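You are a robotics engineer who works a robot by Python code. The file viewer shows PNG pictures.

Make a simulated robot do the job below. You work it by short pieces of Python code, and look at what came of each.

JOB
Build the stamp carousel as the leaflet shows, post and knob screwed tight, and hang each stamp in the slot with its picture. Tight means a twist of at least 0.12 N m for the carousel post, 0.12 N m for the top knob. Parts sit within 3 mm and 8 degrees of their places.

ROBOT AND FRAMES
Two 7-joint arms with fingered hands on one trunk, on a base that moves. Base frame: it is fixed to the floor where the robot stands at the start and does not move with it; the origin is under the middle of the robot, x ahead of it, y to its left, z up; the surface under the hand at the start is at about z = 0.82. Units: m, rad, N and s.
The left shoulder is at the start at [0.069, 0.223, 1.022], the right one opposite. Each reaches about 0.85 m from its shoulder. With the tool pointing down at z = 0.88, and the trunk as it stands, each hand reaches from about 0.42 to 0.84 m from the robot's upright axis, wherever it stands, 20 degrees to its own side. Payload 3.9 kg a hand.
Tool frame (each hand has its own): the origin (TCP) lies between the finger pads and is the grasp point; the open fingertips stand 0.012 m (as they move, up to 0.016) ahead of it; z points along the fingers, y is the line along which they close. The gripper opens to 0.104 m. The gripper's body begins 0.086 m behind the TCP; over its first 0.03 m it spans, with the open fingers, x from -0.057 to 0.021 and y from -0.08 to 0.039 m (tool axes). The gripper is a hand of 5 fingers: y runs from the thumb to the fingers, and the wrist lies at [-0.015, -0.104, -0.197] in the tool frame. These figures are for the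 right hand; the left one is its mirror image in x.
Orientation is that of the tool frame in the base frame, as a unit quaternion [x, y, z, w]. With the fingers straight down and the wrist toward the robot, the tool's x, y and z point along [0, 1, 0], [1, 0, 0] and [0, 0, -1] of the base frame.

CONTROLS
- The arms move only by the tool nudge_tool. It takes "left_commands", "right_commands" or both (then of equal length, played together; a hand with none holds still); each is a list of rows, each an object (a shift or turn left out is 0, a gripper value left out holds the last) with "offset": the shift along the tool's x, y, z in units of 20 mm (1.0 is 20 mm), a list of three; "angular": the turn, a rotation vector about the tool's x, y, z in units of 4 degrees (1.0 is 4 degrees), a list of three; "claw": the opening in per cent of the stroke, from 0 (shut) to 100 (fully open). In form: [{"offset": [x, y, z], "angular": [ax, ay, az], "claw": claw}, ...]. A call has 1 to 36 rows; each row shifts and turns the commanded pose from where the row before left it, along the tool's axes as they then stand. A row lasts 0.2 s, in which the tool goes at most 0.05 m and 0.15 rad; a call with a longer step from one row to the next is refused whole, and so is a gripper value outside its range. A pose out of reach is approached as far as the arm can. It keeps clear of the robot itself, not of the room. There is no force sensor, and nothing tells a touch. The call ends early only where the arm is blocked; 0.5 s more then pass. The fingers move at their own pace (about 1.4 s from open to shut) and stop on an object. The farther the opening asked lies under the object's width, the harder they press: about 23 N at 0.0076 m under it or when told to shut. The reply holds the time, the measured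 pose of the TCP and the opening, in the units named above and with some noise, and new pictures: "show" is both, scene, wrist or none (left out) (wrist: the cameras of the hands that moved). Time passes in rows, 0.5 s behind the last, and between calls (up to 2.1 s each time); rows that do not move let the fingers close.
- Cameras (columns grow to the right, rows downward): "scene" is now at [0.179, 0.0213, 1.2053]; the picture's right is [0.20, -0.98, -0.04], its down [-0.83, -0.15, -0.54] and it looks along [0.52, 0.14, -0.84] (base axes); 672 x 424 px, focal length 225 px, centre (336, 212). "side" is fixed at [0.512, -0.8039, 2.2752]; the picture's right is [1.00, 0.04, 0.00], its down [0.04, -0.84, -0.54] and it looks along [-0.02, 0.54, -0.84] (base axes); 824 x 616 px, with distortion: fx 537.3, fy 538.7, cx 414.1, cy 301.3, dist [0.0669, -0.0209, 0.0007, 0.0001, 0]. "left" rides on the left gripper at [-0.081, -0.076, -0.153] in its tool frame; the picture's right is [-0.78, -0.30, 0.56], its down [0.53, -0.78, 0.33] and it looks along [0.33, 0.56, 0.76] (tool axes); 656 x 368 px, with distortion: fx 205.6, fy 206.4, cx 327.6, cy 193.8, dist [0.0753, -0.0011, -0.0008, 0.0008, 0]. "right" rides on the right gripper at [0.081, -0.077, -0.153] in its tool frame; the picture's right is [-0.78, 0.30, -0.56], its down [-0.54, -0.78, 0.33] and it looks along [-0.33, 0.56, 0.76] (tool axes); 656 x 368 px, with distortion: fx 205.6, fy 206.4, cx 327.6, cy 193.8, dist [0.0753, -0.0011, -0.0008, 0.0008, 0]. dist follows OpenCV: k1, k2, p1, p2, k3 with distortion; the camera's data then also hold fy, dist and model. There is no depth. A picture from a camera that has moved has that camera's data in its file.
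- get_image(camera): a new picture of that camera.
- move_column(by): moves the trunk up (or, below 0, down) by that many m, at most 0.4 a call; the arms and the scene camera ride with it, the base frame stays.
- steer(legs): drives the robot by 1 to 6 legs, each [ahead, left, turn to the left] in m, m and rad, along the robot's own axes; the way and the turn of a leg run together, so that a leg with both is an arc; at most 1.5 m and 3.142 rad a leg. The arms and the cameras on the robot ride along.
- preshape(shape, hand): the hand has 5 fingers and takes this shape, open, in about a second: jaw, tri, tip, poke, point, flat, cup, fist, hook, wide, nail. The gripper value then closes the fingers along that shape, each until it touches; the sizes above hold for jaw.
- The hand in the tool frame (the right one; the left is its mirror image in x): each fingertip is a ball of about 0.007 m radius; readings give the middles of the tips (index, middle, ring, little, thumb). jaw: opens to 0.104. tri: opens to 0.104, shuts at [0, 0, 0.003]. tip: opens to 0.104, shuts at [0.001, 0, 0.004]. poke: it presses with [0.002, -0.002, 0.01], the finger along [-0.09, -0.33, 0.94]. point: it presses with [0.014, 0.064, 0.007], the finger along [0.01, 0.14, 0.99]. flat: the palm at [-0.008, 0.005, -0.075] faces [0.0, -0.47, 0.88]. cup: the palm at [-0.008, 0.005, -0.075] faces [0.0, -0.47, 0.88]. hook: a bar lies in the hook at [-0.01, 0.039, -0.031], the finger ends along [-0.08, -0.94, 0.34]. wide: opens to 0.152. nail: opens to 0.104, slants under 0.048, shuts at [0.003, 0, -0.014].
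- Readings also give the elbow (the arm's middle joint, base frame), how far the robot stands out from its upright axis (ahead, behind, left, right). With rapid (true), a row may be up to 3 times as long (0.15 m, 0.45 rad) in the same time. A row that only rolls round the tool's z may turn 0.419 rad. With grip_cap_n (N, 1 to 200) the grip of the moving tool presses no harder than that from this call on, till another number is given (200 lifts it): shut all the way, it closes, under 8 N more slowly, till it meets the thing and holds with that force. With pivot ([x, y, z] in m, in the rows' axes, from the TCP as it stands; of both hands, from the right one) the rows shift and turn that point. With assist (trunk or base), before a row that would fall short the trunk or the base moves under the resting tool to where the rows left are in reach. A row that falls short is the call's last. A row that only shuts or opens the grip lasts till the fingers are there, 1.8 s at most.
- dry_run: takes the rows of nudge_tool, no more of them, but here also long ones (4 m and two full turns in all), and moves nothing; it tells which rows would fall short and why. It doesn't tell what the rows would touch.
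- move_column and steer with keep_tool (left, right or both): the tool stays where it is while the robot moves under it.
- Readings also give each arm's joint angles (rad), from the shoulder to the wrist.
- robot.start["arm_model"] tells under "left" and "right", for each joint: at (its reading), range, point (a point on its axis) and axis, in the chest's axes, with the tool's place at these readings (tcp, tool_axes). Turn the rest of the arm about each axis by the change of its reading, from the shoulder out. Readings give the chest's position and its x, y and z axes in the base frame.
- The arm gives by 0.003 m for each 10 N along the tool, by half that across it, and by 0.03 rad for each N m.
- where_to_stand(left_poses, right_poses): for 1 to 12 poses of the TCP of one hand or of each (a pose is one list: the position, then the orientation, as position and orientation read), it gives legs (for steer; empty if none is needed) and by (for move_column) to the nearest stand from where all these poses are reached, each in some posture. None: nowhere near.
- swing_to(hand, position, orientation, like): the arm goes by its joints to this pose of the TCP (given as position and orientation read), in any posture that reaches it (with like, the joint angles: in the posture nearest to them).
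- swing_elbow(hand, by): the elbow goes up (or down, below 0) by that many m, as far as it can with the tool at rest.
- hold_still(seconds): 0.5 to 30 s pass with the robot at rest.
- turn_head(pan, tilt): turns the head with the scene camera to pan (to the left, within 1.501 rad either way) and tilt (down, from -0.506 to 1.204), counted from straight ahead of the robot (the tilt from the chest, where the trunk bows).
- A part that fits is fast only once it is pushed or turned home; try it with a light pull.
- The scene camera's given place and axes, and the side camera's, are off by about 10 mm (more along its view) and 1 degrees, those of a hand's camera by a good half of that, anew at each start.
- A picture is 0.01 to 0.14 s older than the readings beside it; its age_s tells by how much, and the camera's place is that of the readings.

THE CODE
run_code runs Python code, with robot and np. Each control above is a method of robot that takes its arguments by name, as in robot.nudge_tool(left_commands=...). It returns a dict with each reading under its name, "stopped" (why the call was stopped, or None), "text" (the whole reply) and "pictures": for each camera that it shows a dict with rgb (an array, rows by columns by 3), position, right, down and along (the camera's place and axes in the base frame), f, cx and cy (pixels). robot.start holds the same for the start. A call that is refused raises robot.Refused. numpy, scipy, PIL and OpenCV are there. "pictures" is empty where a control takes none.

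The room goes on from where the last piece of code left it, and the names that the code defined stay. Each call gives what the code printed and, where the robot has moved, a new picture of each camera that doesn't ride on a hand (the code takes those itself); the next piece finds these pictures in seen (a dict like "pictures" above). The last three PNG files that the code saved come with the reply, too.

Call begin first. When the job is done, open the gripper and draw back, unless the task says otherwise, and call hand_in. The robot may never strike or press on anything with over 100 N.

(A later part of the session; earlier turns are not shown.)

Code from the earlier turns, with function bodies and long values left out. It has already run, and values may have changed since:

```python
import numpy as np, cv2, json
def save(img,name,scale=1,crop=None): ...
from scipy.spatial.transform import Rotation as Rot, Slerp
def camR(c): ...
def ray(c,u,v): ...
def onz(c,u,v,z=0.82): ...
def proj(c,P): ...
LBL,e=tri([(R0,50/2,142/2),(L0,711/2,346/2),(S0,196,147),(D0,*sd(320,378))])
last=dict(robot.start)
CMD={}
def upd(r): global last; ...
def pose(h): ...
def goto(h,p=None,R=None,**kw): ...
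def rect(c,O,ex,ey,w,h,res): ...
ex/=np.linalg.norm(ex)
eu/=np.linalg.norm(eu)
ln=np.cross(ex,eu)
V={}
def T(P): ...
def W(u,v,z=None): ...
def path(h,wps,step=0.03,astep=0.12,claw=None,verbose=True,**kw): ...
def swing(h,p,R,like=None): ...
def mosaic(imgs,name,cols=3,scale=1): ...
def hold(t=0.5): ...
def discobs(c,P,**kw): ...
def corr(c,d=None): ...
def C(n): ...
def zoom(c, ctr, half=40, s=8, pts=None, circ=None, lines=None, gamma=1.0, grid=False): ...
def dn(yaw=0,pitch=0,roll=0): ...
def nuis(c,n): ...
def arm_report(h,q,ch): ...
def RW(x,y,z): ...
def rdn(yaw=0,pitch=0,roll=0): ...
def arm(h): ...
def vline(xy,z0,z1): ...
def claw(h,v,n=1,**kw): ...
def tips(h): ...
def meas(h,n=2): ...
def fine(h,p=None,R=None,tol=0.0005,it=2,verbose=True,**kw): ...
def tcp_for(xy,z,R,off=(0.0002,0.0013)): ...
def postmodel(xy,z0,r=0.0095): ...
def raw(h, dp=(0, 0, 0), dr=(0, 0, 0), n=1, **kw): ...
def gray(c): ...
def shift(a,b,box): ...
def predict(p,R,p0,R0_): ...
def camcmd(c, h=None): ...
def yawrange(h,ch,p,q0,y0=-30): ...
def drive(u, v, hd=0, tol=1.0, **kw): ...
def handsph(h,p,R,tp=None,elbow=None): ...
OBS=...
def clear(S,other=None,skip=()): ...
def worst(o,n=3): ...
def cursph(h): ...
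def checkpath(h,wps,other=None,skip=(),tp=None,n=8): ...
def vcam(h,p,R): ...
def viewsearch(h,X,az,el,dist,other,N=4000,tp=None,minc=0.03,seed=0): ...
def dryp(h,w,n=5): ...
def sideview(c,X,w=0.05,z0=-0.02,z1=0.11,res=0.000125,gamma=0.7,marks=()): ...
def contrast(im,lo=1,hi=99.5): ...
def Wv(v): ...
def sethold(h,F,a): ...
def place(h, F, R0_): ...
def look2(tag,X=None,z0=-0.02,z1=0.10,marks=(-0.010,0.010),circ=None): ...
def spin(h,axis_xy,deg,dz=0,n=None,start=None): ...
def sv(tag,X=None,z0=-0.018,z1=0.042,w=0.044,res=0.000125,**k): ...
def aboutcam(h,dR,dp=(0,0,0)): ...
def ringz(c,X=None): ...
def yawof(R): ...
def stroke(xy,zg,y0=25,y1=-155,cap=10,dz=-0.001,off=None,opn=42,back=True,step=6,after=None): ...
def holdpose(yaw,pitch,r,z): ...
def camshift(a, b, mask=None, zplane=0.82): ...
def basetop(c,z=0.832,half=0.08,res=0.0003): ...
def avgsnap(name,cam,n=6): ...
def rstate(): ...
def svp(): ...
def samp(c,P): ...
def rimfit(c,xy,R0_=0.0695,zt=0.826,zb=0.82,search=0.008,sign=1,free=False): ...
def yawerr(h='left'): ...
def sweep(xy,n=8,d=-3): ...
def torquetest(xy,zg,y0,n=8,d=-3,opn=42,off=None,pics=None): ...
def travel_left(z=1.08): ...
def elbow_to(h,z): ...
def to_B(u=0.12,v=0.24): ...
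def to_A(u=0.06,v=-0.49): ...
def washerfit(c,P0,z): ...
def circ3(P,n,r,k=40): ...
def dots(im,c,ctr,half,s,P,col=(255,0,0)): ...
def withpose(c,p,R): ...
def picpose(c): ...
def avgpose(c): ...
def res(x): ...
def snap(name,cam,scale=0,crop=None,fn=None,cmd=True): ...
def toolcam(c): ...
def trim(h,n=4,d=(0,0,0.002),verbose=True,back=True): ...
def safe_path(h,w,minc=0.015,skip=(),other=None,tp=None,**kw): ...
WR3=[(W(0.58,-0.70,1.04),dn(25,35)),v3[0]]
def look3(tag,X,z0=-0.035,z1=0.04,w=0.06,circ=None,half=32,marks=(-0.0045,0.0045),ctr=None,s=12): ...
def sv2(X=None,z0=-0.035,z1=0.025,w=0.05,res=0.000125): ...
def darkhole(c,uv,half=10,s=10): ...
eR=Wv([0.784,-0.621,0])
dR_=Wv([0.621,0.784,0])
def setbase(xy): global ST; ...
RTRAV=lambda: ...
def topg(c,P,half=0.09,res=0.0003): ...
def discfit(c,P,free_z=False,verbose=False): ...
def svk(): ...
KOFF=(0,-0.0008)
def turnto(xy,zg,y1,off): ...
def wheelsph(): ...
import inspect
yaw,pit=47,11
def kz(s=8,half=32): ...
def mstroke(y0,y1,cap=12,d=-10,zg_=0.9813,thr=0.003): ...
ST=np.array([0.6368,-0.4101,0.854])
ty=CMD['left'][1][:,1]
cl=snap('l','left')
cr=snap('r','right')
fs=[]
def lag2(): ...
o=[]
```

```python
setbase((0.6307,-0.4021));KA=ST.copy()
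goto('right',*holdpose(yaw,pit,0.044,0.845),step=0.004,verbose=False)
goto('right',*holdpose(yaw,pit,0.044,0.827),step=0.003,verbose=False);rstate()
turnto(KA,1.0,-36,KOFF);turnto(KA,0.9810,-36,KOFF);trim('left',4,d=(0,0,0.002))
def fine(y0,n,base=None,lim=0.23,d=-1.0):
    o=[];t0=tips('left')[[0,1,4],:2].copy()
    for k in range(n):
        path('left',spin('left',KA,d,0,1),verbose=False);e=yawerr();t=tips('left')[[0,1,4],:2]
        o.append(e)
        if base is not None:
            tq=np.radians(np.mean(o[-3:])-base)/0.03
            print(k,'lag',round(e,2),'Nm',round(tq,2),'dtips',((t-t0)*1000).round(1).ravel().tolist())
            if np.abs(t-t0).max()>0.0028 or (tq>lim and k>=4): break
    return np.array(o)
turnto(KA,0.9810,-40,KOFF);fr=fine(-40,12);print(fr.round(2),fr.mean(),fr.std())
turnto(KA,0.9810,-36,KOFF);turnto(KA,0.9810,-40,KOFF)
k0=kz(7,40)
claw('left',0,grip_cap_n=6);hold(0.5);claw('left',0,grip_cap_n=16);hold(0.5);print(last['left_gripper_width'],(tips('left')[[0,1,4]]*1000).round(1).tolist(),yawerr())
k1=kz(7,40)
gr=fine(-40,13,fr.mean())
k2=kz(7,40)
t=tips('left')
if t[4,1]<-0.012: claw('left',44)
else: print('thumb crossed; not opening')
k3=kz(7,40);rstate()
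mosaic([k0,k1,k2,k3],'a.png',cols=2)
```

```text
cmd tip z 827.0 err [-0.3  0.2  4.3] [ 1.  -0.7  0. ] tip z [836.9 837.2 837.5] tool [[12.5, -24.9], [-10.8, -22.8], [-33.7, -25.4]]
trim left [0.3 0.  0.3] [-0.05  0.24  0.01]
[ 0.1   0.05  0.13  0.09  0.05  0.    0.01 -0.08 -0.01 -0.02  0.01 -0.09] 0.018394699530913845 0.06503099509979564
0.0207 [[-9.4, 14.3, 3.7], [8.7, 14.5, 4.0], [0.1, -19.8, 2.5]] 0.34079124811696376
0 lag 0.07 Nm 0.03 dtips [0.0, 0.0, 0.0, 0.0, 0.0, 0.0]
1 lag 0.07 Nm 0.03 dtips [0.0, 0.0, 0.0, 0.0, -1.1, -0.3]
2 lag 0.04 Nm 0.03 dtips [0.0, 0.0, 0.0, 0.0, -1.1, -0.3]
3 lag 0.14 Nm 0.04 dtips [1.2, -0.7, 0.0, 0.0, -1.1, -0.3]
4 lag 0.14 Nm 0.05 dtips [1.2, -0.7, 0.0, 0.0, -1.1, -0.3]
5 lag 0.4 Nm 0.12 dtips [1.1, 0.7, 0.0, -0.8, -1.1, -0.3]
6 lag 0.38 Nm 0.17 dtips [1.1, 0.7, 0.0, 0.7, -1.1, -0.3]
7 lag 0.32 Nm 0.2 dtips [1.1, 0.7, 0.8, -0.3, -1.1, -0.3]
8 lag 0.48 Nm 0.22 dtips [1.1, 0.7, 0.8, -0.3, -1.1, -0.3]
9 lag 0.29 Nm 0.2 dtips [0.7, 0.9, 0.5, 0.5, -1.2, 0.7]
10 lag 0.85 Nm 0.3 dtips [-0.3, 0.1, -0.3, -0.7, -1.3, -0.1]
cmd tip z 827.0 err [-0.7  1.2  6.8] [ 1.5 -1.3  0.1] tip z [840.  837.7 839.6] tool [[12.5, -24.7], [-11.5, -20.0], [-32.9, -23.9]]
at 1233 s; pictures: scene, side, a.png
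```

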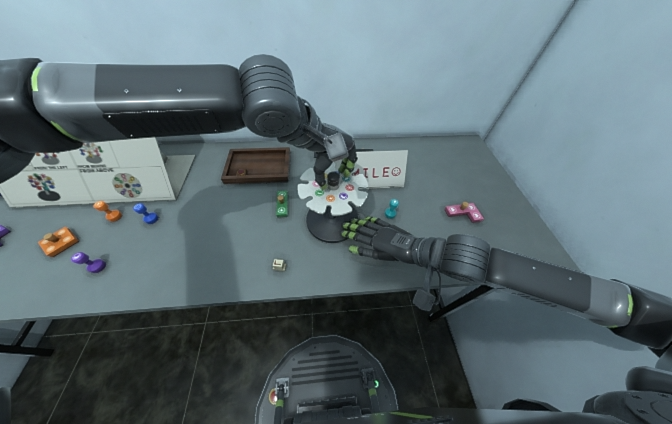

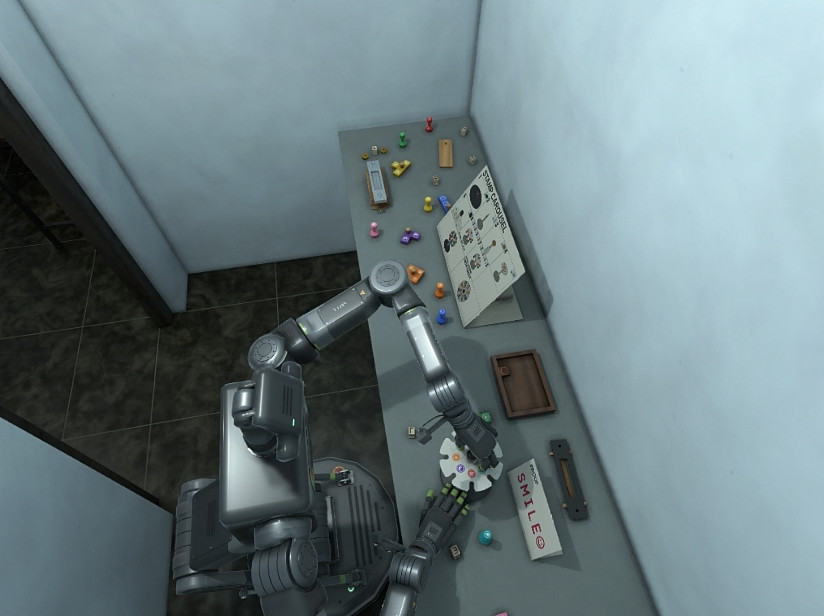

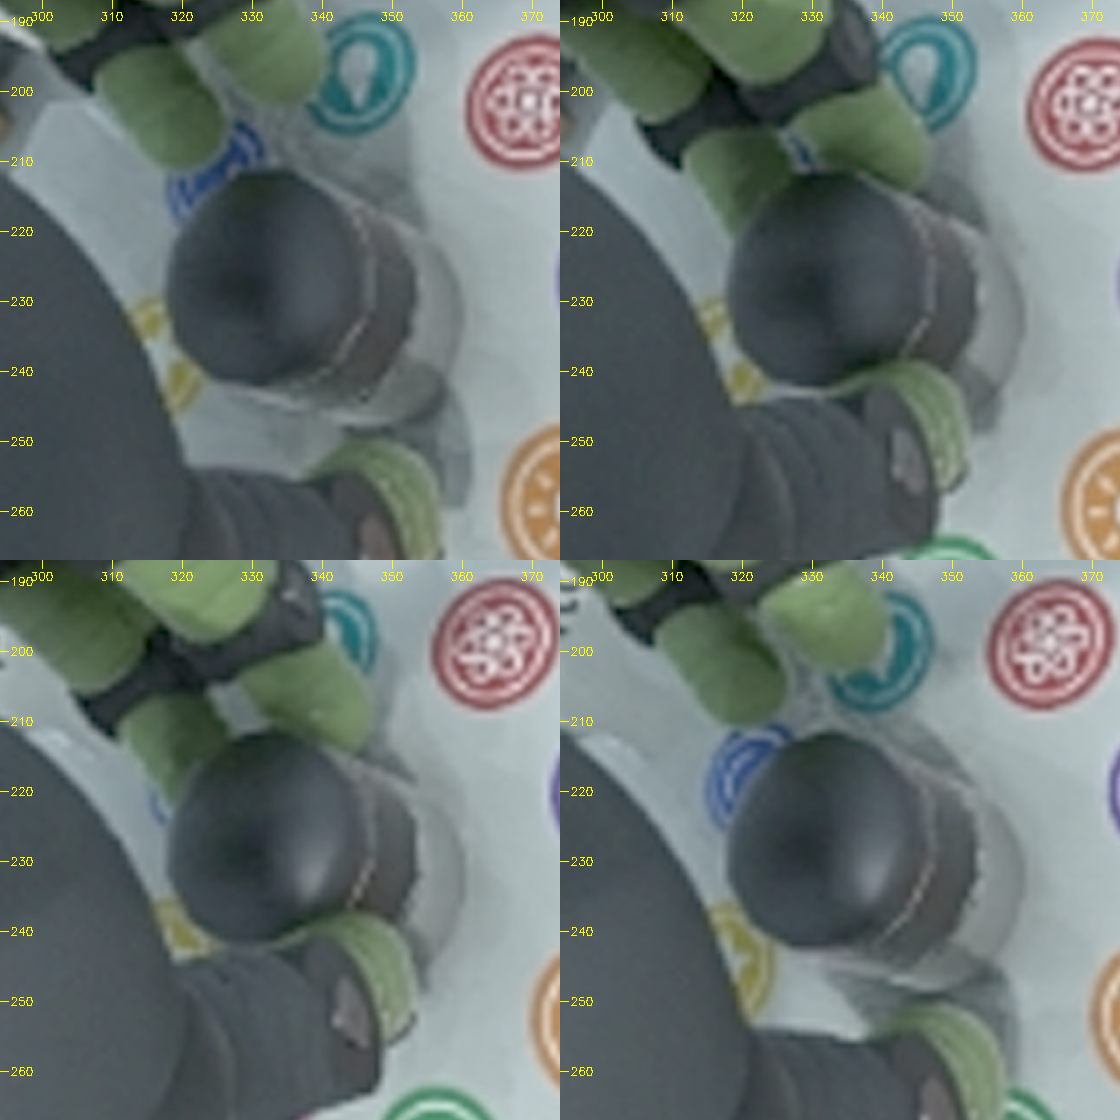

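```python
goto('left',np.r_[ST[:2],1.05],None,step=0.01)
goto('right',*holdpose(47,11,0.044,0.852),step=0.004,verbose=False)
path('right',[holdpose(52,6,0.085,0.89),holdpose(58,5,0.115,0.94)],step=0.015,astep=0.08)
goto('right',W(0.49,-0.76,1.00),dn(35,12),step=0.015,astep=0.08)
print(list(V.keys()))
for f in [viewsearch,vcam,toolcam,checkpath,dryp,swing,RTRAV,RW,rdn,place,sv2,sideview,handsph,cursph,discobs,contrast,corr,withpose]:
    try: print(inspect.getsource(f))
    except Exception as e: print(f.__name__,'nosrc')
print(OBS);print(WR3, eR, dR_)
```

```text
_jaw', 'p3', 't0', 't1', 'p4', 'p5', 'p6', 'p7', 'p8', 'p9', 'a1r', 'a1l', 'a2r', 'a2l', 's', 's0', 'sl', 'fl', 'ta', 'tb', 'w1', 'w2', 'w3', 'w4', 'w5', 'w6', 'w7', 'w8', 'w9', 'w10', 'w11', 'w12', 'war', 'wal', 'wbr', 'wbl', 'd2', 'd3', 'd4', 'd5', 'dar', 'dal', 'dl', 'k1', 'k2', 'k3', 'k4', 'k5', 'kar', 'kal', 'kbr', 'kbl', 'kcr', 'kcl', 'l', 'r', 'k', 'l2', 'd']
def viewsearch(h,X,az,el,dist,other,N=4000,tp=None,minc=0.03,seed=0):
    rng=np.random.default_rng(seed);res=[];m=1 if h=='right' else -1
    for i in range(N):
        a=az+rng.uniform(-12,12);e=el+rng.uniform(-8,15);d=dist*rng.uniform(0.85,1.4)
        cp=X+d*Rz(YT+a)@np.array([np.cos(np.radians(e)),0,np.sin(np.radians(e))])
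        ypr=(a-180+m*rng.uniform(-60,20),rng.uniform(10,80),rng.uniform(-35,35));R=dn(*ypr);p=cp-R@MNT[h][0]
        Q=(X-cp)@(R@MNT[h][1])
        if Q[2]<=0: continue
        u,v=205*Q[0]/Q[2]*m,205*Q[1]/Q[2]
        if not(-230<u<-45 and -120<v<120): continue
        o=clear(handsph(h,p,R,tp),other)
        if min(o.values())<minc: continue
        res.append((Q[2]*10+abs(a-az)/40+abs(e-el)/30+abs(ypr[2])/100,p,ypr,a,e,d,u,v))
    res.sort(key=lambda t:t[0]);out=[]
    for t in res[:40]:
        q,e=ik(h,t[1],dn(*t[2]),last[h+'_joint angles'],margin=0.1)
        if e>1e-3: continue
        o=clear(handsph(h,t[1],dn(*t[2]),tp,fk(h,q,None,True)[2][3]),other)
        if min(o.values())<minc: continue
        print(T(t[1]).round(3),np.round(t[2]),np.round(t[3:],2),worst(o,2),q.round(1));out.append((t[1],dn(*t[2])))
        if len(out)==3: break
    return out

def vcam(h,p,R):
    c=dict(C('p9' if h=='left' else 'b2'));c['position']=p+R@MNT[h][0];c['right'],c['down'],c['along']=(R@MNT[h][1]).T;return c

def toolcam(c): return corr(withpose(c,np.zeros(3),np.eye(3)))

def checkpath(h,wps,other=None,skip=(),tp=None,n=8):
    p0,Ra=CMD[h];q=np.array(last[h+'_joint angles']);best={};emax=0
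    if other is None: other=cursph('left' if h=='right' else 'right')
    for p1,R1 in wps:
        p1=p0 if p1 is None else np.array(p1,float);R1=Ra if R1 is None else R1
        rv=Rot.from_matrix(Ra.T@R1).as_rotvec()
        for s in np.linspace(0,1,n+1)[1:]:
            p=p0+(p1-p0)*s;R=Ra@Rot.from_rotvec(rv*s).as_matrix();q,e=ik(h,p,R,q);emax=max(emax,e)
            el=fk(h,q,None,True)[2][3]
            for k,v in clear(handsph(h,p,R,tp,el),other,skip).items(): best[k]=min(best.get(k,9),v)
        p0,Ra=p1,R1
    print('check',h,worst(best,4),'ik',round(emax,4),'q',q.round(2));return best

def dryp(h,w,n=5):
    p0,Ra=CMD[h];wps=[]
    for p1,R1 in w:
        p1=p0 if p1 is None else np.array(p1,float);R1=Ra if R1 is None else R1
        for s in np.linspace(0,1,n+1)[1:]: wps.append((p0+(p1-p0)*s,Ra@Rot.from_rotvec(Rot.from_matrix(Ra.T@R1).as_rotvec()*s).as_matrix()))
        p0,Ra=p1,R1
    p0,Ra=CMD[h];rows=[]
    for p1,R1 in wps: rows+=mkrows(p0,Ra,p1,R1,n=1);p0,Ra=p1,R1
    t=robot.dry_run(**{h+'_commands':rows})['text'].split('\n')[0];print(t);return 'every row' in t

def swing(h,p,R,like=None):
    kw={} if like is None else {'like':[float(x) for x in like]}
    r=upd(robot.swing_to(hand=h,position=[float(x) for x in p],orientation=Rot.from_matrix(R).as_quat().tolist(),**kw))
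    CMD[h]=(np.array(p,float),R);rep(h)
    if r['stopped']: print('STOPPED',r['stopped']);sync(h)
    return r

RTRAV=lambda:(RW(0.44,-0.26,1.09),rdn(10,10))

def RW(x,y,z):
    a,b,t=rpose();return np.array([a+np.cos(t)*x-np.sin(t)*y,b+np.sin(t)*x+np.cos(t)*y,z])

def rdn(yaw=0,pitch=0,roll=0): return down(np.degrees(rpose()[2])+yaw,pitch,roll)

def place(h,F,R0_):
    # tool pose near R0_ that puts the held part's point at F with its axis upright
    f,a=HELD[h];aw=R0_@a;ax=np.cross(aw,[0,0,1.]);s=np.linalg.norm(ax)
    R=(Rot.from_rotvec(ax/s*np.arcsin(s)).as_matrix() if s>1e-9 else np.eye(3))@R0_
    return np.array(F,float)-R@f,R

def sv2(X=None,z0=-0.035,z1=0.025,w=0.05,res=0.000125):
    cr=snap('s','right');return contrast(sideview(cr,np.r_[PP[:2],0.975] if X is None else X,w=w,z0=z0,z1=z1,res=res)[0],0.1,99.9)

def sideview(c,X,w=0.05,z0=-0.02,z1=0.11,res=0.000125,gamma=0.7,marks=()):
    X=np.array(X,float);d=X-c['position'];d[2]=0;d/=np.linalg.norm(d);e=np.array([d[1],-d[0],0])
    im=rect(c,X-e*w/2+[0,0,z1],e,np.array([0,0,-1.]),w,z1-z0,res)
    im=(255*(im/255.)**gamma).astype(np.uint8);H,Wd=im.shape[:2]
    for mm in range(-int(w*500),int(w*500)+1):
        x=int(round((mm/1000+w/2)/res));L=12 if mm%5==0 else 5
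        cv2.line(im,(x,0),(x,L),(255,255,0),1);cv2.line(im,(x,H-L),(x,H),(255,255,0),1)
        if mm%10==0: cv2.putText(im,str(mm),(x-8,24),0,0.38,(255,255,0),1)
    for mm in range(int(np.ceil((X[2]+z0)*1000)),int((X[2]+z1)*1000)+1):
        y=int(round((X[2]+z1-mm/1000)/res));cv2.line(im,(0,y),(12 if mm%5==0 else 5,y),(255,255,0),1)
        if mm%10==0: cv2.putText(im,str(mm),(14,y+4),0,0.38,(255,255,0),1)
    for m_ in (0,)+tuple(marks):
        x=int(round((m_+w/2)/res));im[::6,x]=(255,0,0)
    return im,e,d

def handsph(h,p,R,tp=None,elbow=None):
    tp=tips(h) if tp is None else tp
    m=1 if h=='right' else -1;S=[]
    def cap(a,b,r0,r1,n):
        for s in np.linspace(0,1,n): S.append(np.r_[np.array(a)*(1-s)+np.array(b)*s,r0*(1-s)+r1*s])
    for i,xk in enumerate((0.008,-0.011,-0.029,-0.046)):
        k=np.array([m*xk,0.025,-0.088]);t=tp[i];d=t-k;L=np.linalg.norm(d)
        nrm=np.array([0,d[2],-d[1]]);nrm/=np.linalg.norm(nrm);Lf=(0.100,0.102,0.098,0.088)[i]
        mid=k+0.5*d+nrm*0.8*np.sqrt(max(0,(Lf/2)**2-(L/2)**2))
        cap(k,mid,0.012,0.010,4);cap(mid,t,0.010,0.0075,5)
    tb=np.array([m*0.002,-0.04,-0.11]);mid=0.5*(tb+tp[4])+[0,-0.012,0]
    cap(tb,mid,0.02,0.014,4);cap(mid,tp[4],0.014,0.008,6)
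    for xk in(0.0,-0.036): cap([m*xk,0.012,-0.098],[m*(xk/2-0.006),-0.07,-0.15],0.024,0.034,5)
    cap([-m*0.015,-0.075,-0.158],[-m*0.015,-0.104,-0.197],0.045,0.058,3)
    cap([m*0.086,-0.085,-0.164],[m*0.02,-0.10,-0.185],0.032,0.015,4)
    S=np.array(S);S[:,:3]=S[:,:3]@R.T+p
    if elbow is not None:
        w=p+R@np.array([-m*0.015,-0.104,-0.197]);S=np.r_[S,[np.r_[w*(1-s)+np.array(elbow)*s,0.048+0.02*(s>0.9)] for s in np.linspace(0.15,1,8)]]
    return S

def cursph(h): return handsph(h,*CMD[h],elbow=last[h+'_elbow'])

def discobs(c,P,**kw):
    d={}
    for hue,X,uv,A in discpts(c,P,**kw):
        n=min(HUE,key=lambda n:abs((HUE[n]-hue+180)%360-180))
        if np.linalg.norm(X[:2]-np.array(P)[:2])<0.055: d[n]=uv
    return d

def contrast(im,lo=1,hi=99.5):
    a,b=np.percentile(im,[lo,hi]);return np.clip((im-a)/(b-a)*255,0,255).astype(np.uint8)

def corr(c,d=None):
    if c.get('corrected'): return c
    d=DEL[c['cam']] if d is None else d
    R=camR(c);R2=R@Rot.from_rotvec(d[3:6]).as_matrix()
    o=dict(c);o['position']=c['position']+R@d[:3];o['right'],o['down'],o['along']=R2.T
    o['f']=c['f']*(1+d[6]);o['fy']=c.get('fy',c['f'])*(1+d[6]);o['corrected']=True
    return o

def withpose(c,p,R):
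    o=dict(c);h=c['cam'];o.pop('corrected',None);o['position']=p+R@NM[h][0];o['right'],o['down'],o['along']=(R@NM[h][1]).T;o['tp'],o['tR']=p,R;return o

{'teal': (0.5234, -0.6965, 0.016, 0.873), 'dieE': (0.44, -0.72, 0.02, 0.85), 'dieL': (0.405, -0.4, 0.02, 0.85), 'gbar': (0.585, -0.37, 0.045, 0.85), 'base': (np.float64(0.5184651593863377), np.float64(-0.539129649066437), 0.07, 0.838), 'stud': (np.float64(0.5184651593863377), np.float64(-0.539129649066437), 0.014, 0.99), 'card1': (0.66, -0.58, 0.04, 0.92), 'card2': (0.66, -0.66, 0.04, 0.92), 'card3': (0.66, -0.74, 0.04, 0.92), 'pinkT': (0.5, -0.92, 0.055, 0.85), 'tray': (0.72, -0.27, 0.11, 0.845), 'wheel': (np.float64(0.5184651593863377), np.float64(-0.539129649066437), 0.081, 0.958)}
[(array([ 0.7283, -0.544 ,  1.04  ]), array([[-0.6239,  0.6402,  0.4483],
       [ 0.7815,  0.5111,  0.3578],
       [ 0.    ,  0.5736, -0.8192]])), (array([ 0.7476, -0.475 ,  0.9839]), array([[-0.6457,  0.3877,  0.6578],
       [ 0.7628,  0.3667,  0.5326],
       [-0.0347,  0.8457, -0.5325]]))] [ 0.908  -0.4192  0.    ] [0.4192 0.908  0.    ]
at 1242 s; pictures: scene, side
```

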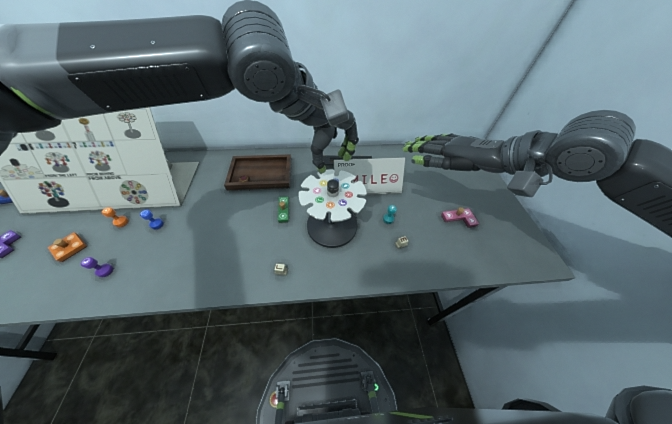

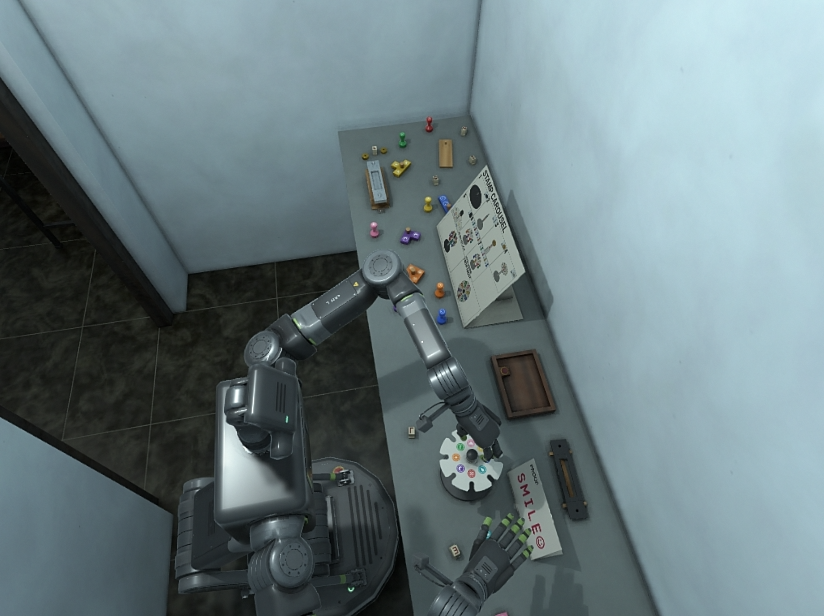

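```python
goto('right',W(0.45,-0.80,1.06),dn(35,12),step=0.02,verbose=False)
upd(robot.preshape(shape='jaw',hand='right'));claw('right',25)
goto('left',W(0.52,-0.45,1.09),dn(-50),verbose=False)
Xt=W(0.5234,-0.6965,0.85)
for az in (180,200,225,250):
    print('az',az);o=viewsearch('right',Xt,az,14,0.15,cursph('left'),N=2500,minc=0.02)
print(last['right_joint angles'])
```

```text
az 180
[ 0.488 -0.827  0.886] [-22.  59.  -4.] [ 177.49   14.99    0.16 -221.44  -31.17] [('table', 0.031), ('pinkT', 0.038)] [ 1.2  1.1 -2.1  2.2 -0.8 -1.9  2. ]
[ 0.528 -0.812  0.89 ] [ -6.  57. -14.] [ 178.51   18.08    0.14 -185.38  -15.41] [('table', 0.032), ('dieE', 0.04)] [ 1.   1.1 -1.8  2.2 -0.8 -1.6  1.9]
[ 0.501 -0.822  0.889] [-14.  60. -17.] [ 172.27   12.92    0.13 -208.13  -41.56] [('table', 0.021), ('dieE', 0.039)] [ 1.   1.  -1.8  2.2 -0.8 -1.9  1.8]
az 200
[ 0.534 -0.831  0.886] [-2. 59. -4.] [ 197.49   14.99    0.16 -221.44  -31.17] [('table', 0.021), ('pinkT', 0.032)] [ 1.5  1.2 -2.4  2.1 -0.9 -1.5  2.3]
[ 0.567 -0.803  0.89 ] [ 14.  57. -14.] [ 198.51   18.08    0.14 -185.38  -15.41] [('dieE', 0.028), ('table', 0.031)] [ 1.2  1.2 -2.   2.  -1.  -1.1  2.2]
[ 0.527 -0.83   0.877] [ 3. 50. -6.] [ 199.2    19.1     0.17 -187.49  -46.36] [('pinkT', 0.028), ('table', 0.031)] [ 1.4  1.3 -2.2  2.2 -0.9 -1.1  2.2]
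az 225
[ 0.583 -0.816  0.877] [28. 50. -6.] [ 224.2    19.1     0.17 -187.49  -46.36] [('pinkT', 0.024), ('table', 0.031)] [ 0.8  1.3 -1.4  1.8  1.5  0.5 -0.3]
[ 0.587 -0.789  0.932] [25. 66.  4.] [ 222.88   24.69    0.17 -227.45   74.51] [('pinkT', 0.023), ('card3', 0.038)] [ 0.8  1.3 -1.3  1.8  1.3  0.7 -0. ]
[ 0.575 -0.804  0.889] [26. 57. -8.] [ 216.59   16.61    0.17 -180.76  -17.28] [('pinkT', 0.029), ('table', 0.031)] [ 1.4  1.3 -2.1  1.9  1.7  0.8 -0.4]
az 250
[ 0.598 -0.767  0.944] [ 76.  64. -20.] [ 247.58   21.33    0.2  -197.81   43.79] [('card3', 0.023), ('pinkT', 0.026)] [ 0.5  0.9 -0.4  1.3  2.8 -1.  -1.9]
[ 0.615 -0.835  0.897] [ 57.  43. -24.] [ 245.01   19.77    0.21 -201.83 -111.53] [('card3', 0.039), ('pinkT', 0.043)] [ 0.4  1.1 -0.5  1.6  2.7 -0.5 -1.9]
[ 0.6   -0.799  0.929] [ 56.  61. -13.] [ 241.68   20.47    0.2  -215.92   11.53] [('pinkT', 0.024), ('card3', 0.031)] [ 0.3  0.9 -0.2  1.5  2.7 -0.7 -1.9]
[1.051, 1.635, -0.696, 2.199, 1.787, -0.934, -0.023]
at 1248 s; pictures: scene, side
```

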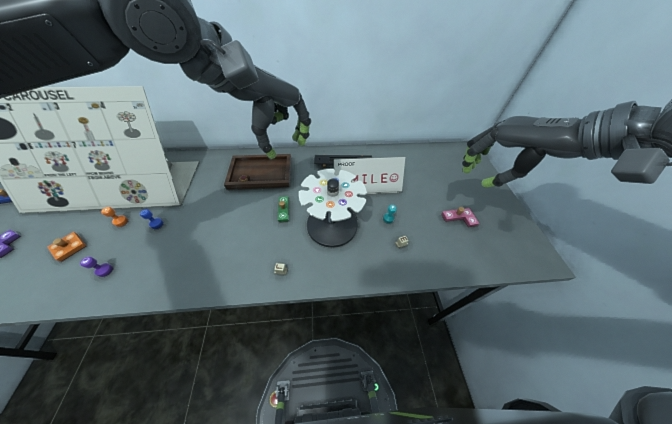

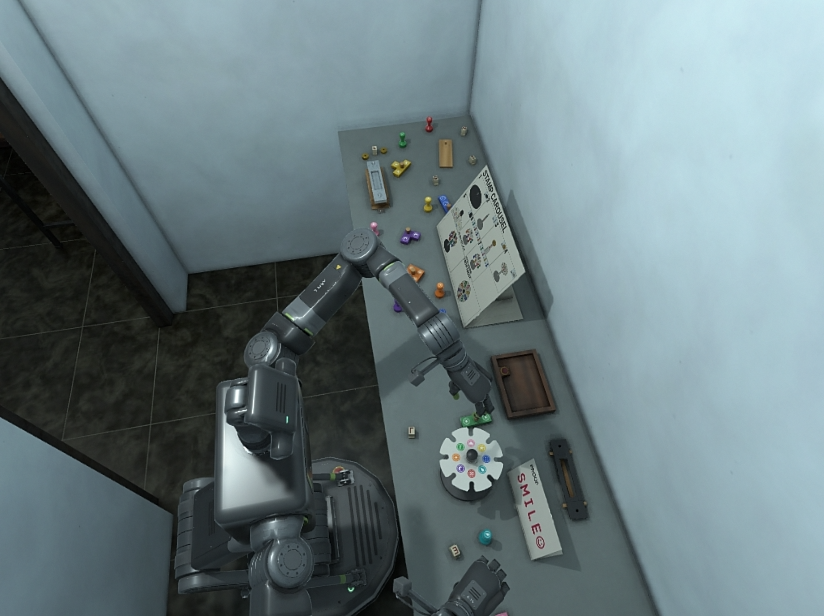

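```python
w=[(W(0.55,-0.80,1.02),dn(28,45,-4)),(W(0.575,-0.804,0.96),dn(26,57,-8)),(W(0.575,-0.804,0.897),dn(26,57,-8))]
safe_path('right',w,minc=0.02,step=0.02,astep=0.1);trim('right')
cr=snap('t_r','right')
im=sideview(cr,W(0.5234,-0.6965,0.82),w=0.06,z0=-0.012,z1=0.07,res=0.0001)[0]
save(cr,'a.png',2);save(im,'b.png')
```

```text
check right [('pinkT', 0.037), ('table', 0.039), ('card3', 0.043), ('dieE', 0.06)] ik 0.0001 q [ 0.96  1.33 -1.57  1.89 -1.46 -0.7   2.64]
every row is in reach
right t 1253.3 p [ 0.7486 -0.6452  0.8978] err mm [0.7 1.  0.8] rot err deg [-0.3 -0.   0.4] w 0.0264 q [-0.073, 0.642, 0.082, 1.878, 1.873, -0.25, -1.271]
trim right [0.9 1.  0.6] [-0.39  0.05  0.34]
at 1256 s; pictures: scene, side, a.png, b.png
```

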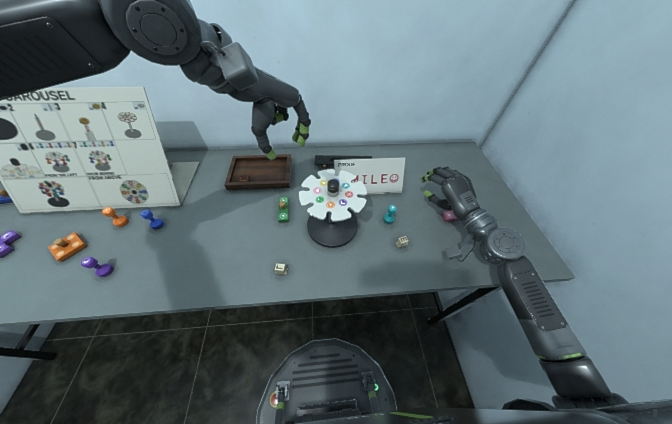

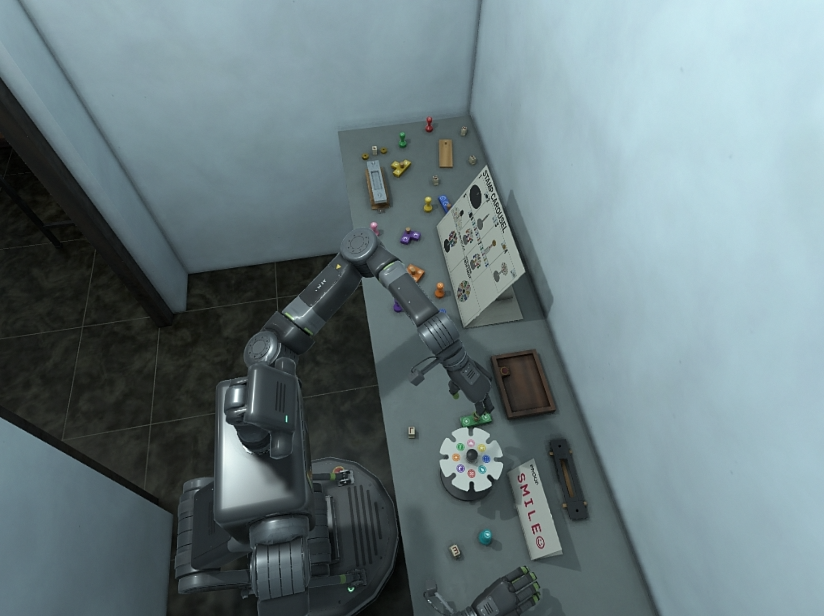

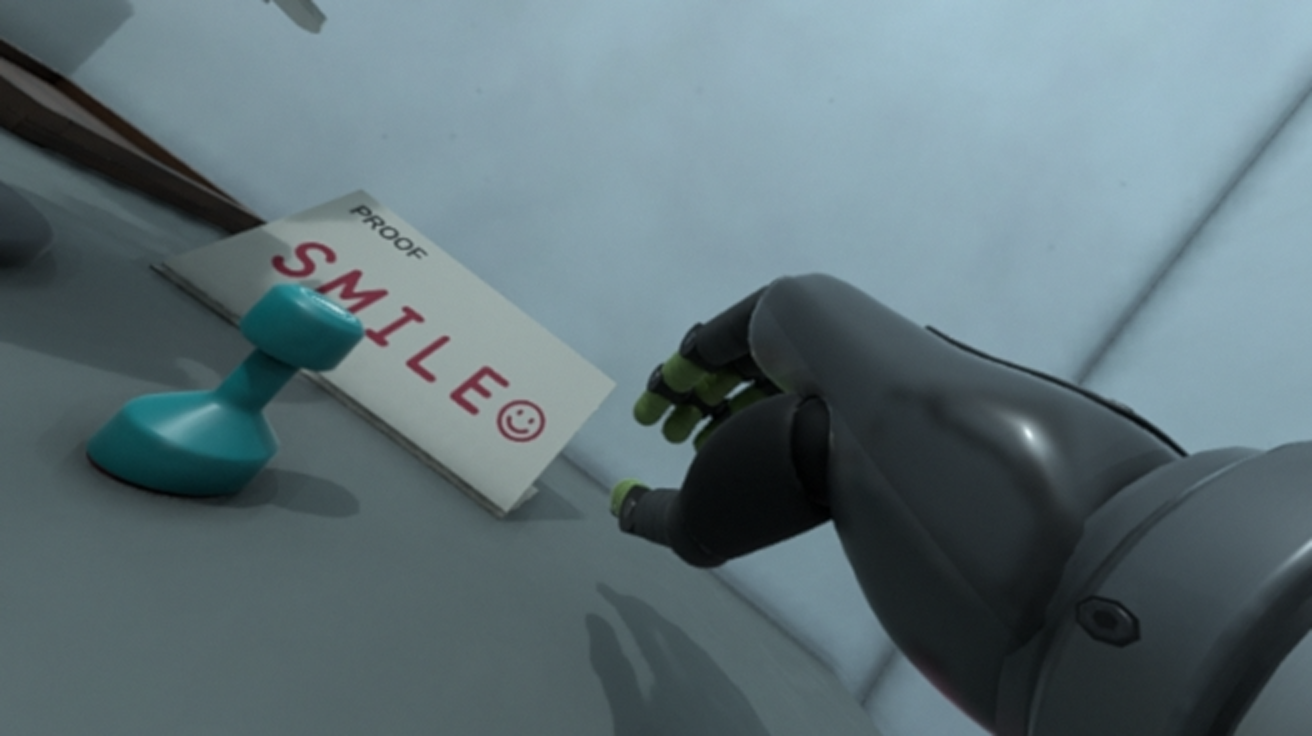

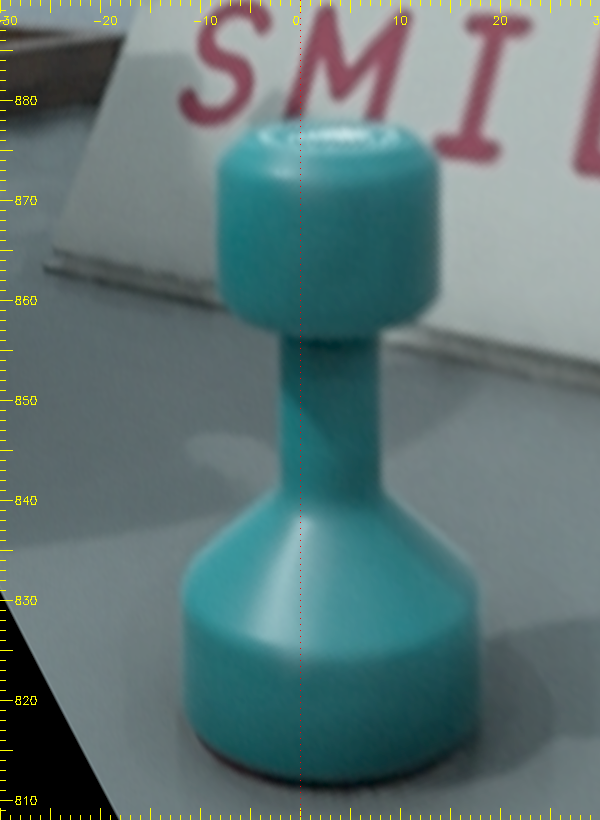

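```python
print(list(V.keys()))
Xl=W(0.655,-0.01,0.875)
best=[]
for k,c in V.items():
    try:
        cc=corr(c);Q=(Xl-cc['position'])@camR(cc)
        if Q[2]>0:
            uv=proj(cc,Xl);H,Wd=cc['rgb'].shape[:2]
            if 10<uv[0]<Wd-10 and 10<uv[1]<H-10: best.append((round(cc['f']/np.linalg.norm(Q)),k,uv.round()))
    except Exception as e: pass
best.sort(key=lambda t:-t[0]);print(best[:8])
mosaic([zoom(C(k),Xl,70,5) for _,k,_ in best[:4]],'a.png',cols=2)
```

```text
['d1', 'b1', 'h1', 'h2', 'cr0', 'cr1', 'cr2', 'cr3', 'cr4', 'cr5', 'cr6', 'cr7', 'b2', 'b3', 'b4', 'cl0', 'cl1', 'cl2', 'cl3', 'cl4', 'cl5', 'cl6', 'cl7', 'cl8', 'cl9', 'p1', 'p2', 'sh_tri', 'sh_tip', 'sh_nail', 'sh_jaw', 'p3', 't0', 't1', 'p4', 'p5', 'p6', 'p7', 'p8', 'p9', 'a1r', 'a1l', 'a2r', 'a2l', 's', 's0', 'sl', 'fl', 'ta', 'tb', 'w1', 'w2', 'w3', 'w4', 'w5', 'w6', 'w7', 'w8', 'w9', 'w10', 'w11', 'w12', 'war', 'wal', 'wbr', 'wbl', 'd2', 'd3', 'd4', 'd5', 'dar', 'dal', 'dl', 'k1', 'k2', 'k3', 'k4', 'k5', 'kar', 'kal', 'kbr', 'kbl', 'kcr', 'kcl', 'l', 'r', 'k', 'l2', 'd', 't_r']
[(563, 'cl8', array([120., 221.])), (553, 'd3', array([131., 310.])), (553, 'd4', array([131., 310.])), (548, 'cl1', array([209., 220.])), (544, 'd5', array([153., 308.])), (540, 'cr2', array([293.,  42.])), (536, 'cl7', array([219., 216.])), (534, 'd2', array([170., 308.]))]
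at 1256 s; pictures: a.png
```

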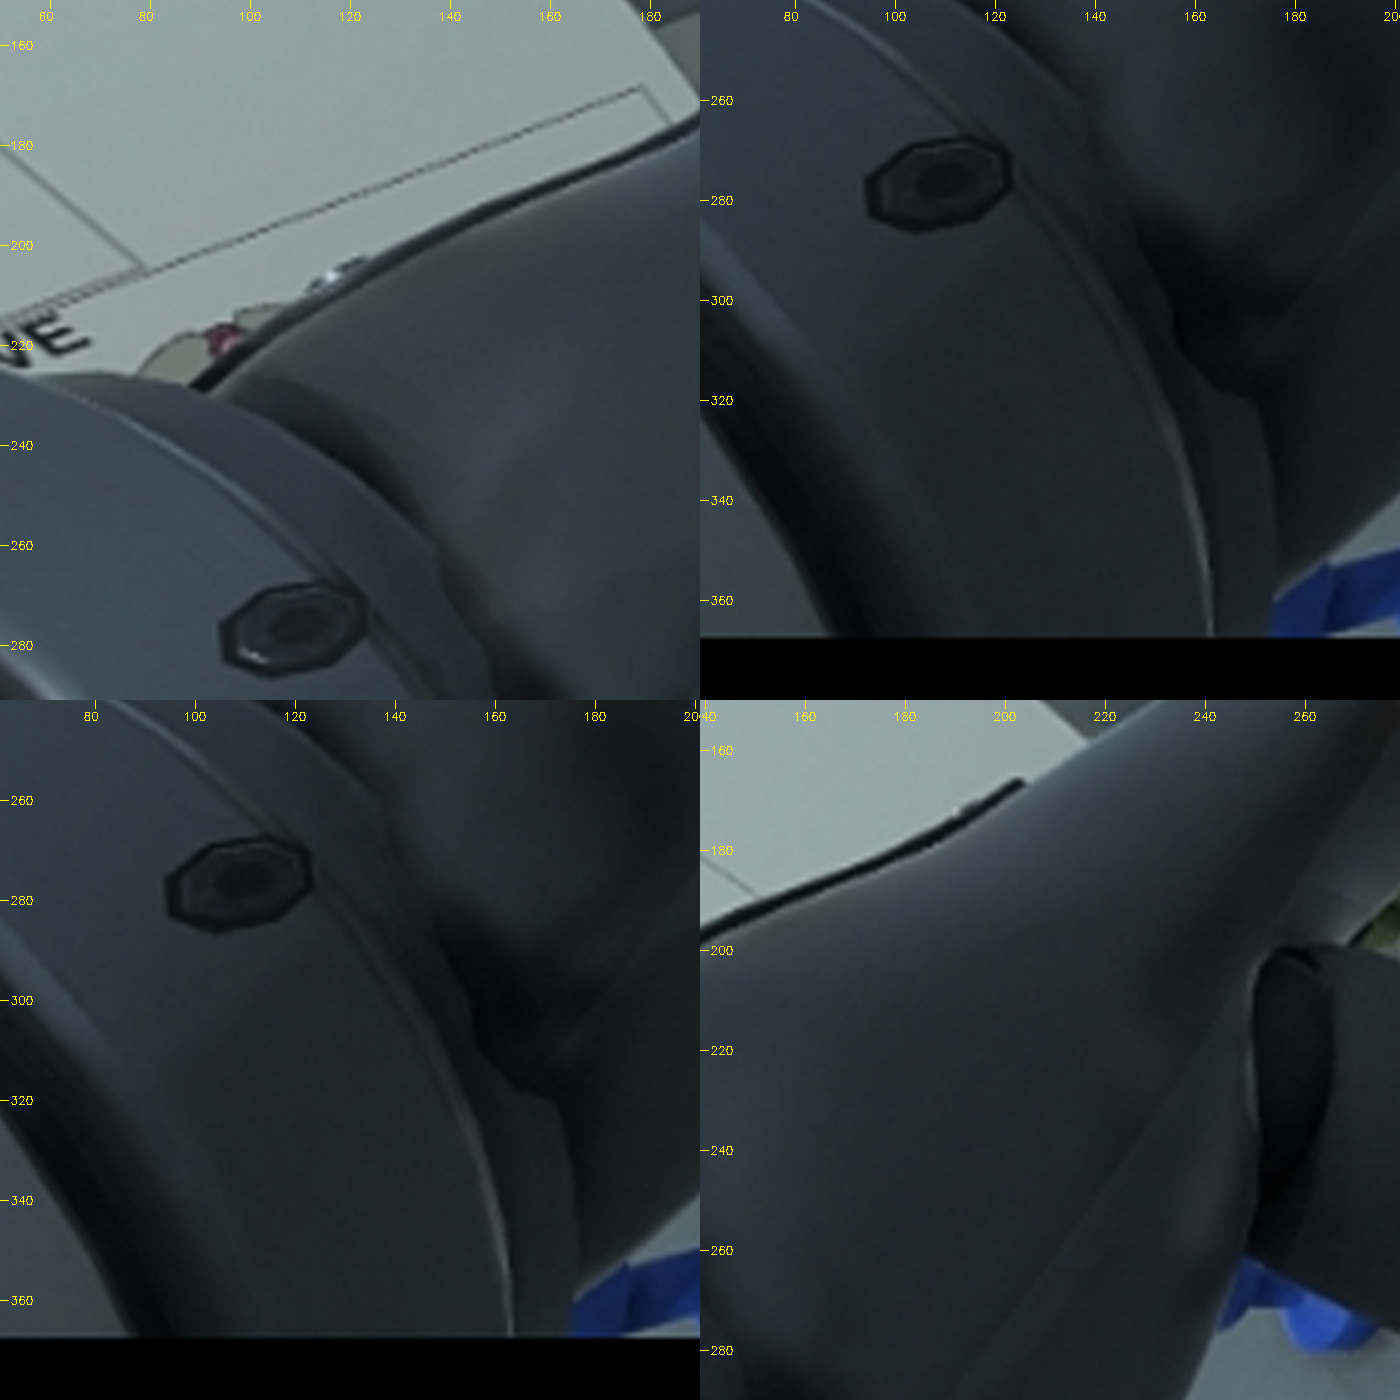

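```python
cs=snap('s','scene');o,w_=ray(cs,133,191);t=((LBL-o)@ln)/(w_@ln);Xl=o+t*w_;print(T(Xl))
for n,xy in dict(purple=(0.424,0.109),blue=(0.563,0.069),orange=(0.554,0.168)).items():
    t_=T(np.array(xy));OBS[n]=(t_[0],t_[1],0.018,0.878)
OBS['teal']=(0.5234,-0.6965,0.018,0.878)
for n,uv in dict(orangeT=(66,247),purpleT=(3,243)).items():
    t_=T(onz(cs,*uv,0.83));OBS[n]=(t_[0],t_[1],0.045,0.86);print(n,t_)
for az in (180,200):
    print(az);o=viewsearch('left',Xl,az,35,0.15,cursph('right'),N=3000,minc=0.03)
print(last['left_joint angles'])
```

```text
[0.6457 0.0028 0.8889]
orangeT [0.5204 0.1508 0.83  ]
purpleT [0.5493 0.3182 0.83  ]
180
[0.642 0.118 0.964] [21. 57. -9.] [ 177.64   33.74    0.18 -222.19   83.73] [('leaflet', 0.031), ('purple', 0.063)] [ 1.3  1.4 -1.7  1.4 -1.2 -0.6  2.9]
[0.617 0.133 0.931] [28. 47. -9.] [ 176.67   31.78    0.18 -221.46   22.2 ] [('leaflet', 0.03), ('orangeT', 0.051)] [ 1.9  1.4 -2.5  1.5 -0.8 -0.6  2.7]
[0.62  0.115 0.965] [31. 61. -7.] [ 189.13   29.86    0.17 -228.89   81.14] [('purple', 0.035), ('leaflet', 0.047)] [ 1.9  1.4 -2.5  1.5 -0.8 -1.   2.7]
200
[0.594 0.119 0.932] [38. 44.  2.] [ 199.34   36.3     0.16 -218.3    13.34] [('leaflet', 0.048), ('orangeT', 0.048)] [ 1.7  1.4 -2.1  1.7 -0.2 -1.   2. ]
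[0.629 0.111 0.954] [26. 52.  8.] [ 201.32   36.44    0.15 -213.44   57.05] [('leaflet', 0.033), ('purple', 0.059)] [ 1.7  1.4 -2.1  1.6 -0.4 -0.9  2.1]
[0.603 0.11  0.964] [41. 57. -9.] [ 197.64   33.74    0.18 -222.19   83.73] [('purple', 0.048), ('leaflet', 0.062)] [ 1.8  1.4 -2.3  1.7 -0.5 -1.   2.4]
[1.99, 0.66, -1.573, 1.861, 1.665, -1.094, 0.405]
at 1256 s; pictures: none, as the robot has not moved
```

```python
w=[(W(0.55,-0.25,1.09),dn(-15,10)),(W(0.56,0.0,1.08),dn(20,35)),(W(0.594,0.119,1.02),dn(38,44,2)),(W(0.594,0.119,0.95),dn(38,44,2))]
safe_path('left',w,minc=0.03,step=0.03,astep=0.12);trim('left');arm('left')
cl=snap('lf1','left');save(cl,'a.png',2)
save(contrast(rect(cl,Xl-0.06*ex+0.05*eu,ex,-eu,0.12,0.10,0.0001)),'b.png')
```

```text
check left [('leaflet', 0.058), ('orangeT', 0.063), ('orange', 0.064), ('purple', 0.084)] ik 0.0 q [ 1.65  1.45 -2.01  1.71 -0.16 -0.96  1.94]
every row is in reach
left t 1262.2 p [0.5474 0.2554 0.9516] err mm [-2.   0.1  1.6] rot err deg [-0.  -0.1 -0.1] w 0.046 q [1.593, 1.457, -1.932, 1.728, -0.152, -0.969, 1.916]
trim left [-0.8  0.1  0.8] [-0.03 -0.12 -0.09]
left elbow [0.15  0.055 1.136] out [0.564, 0.387, 0.648, 0.487]
at 1265 s; pictures: scene, side, a.png, b.png
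```

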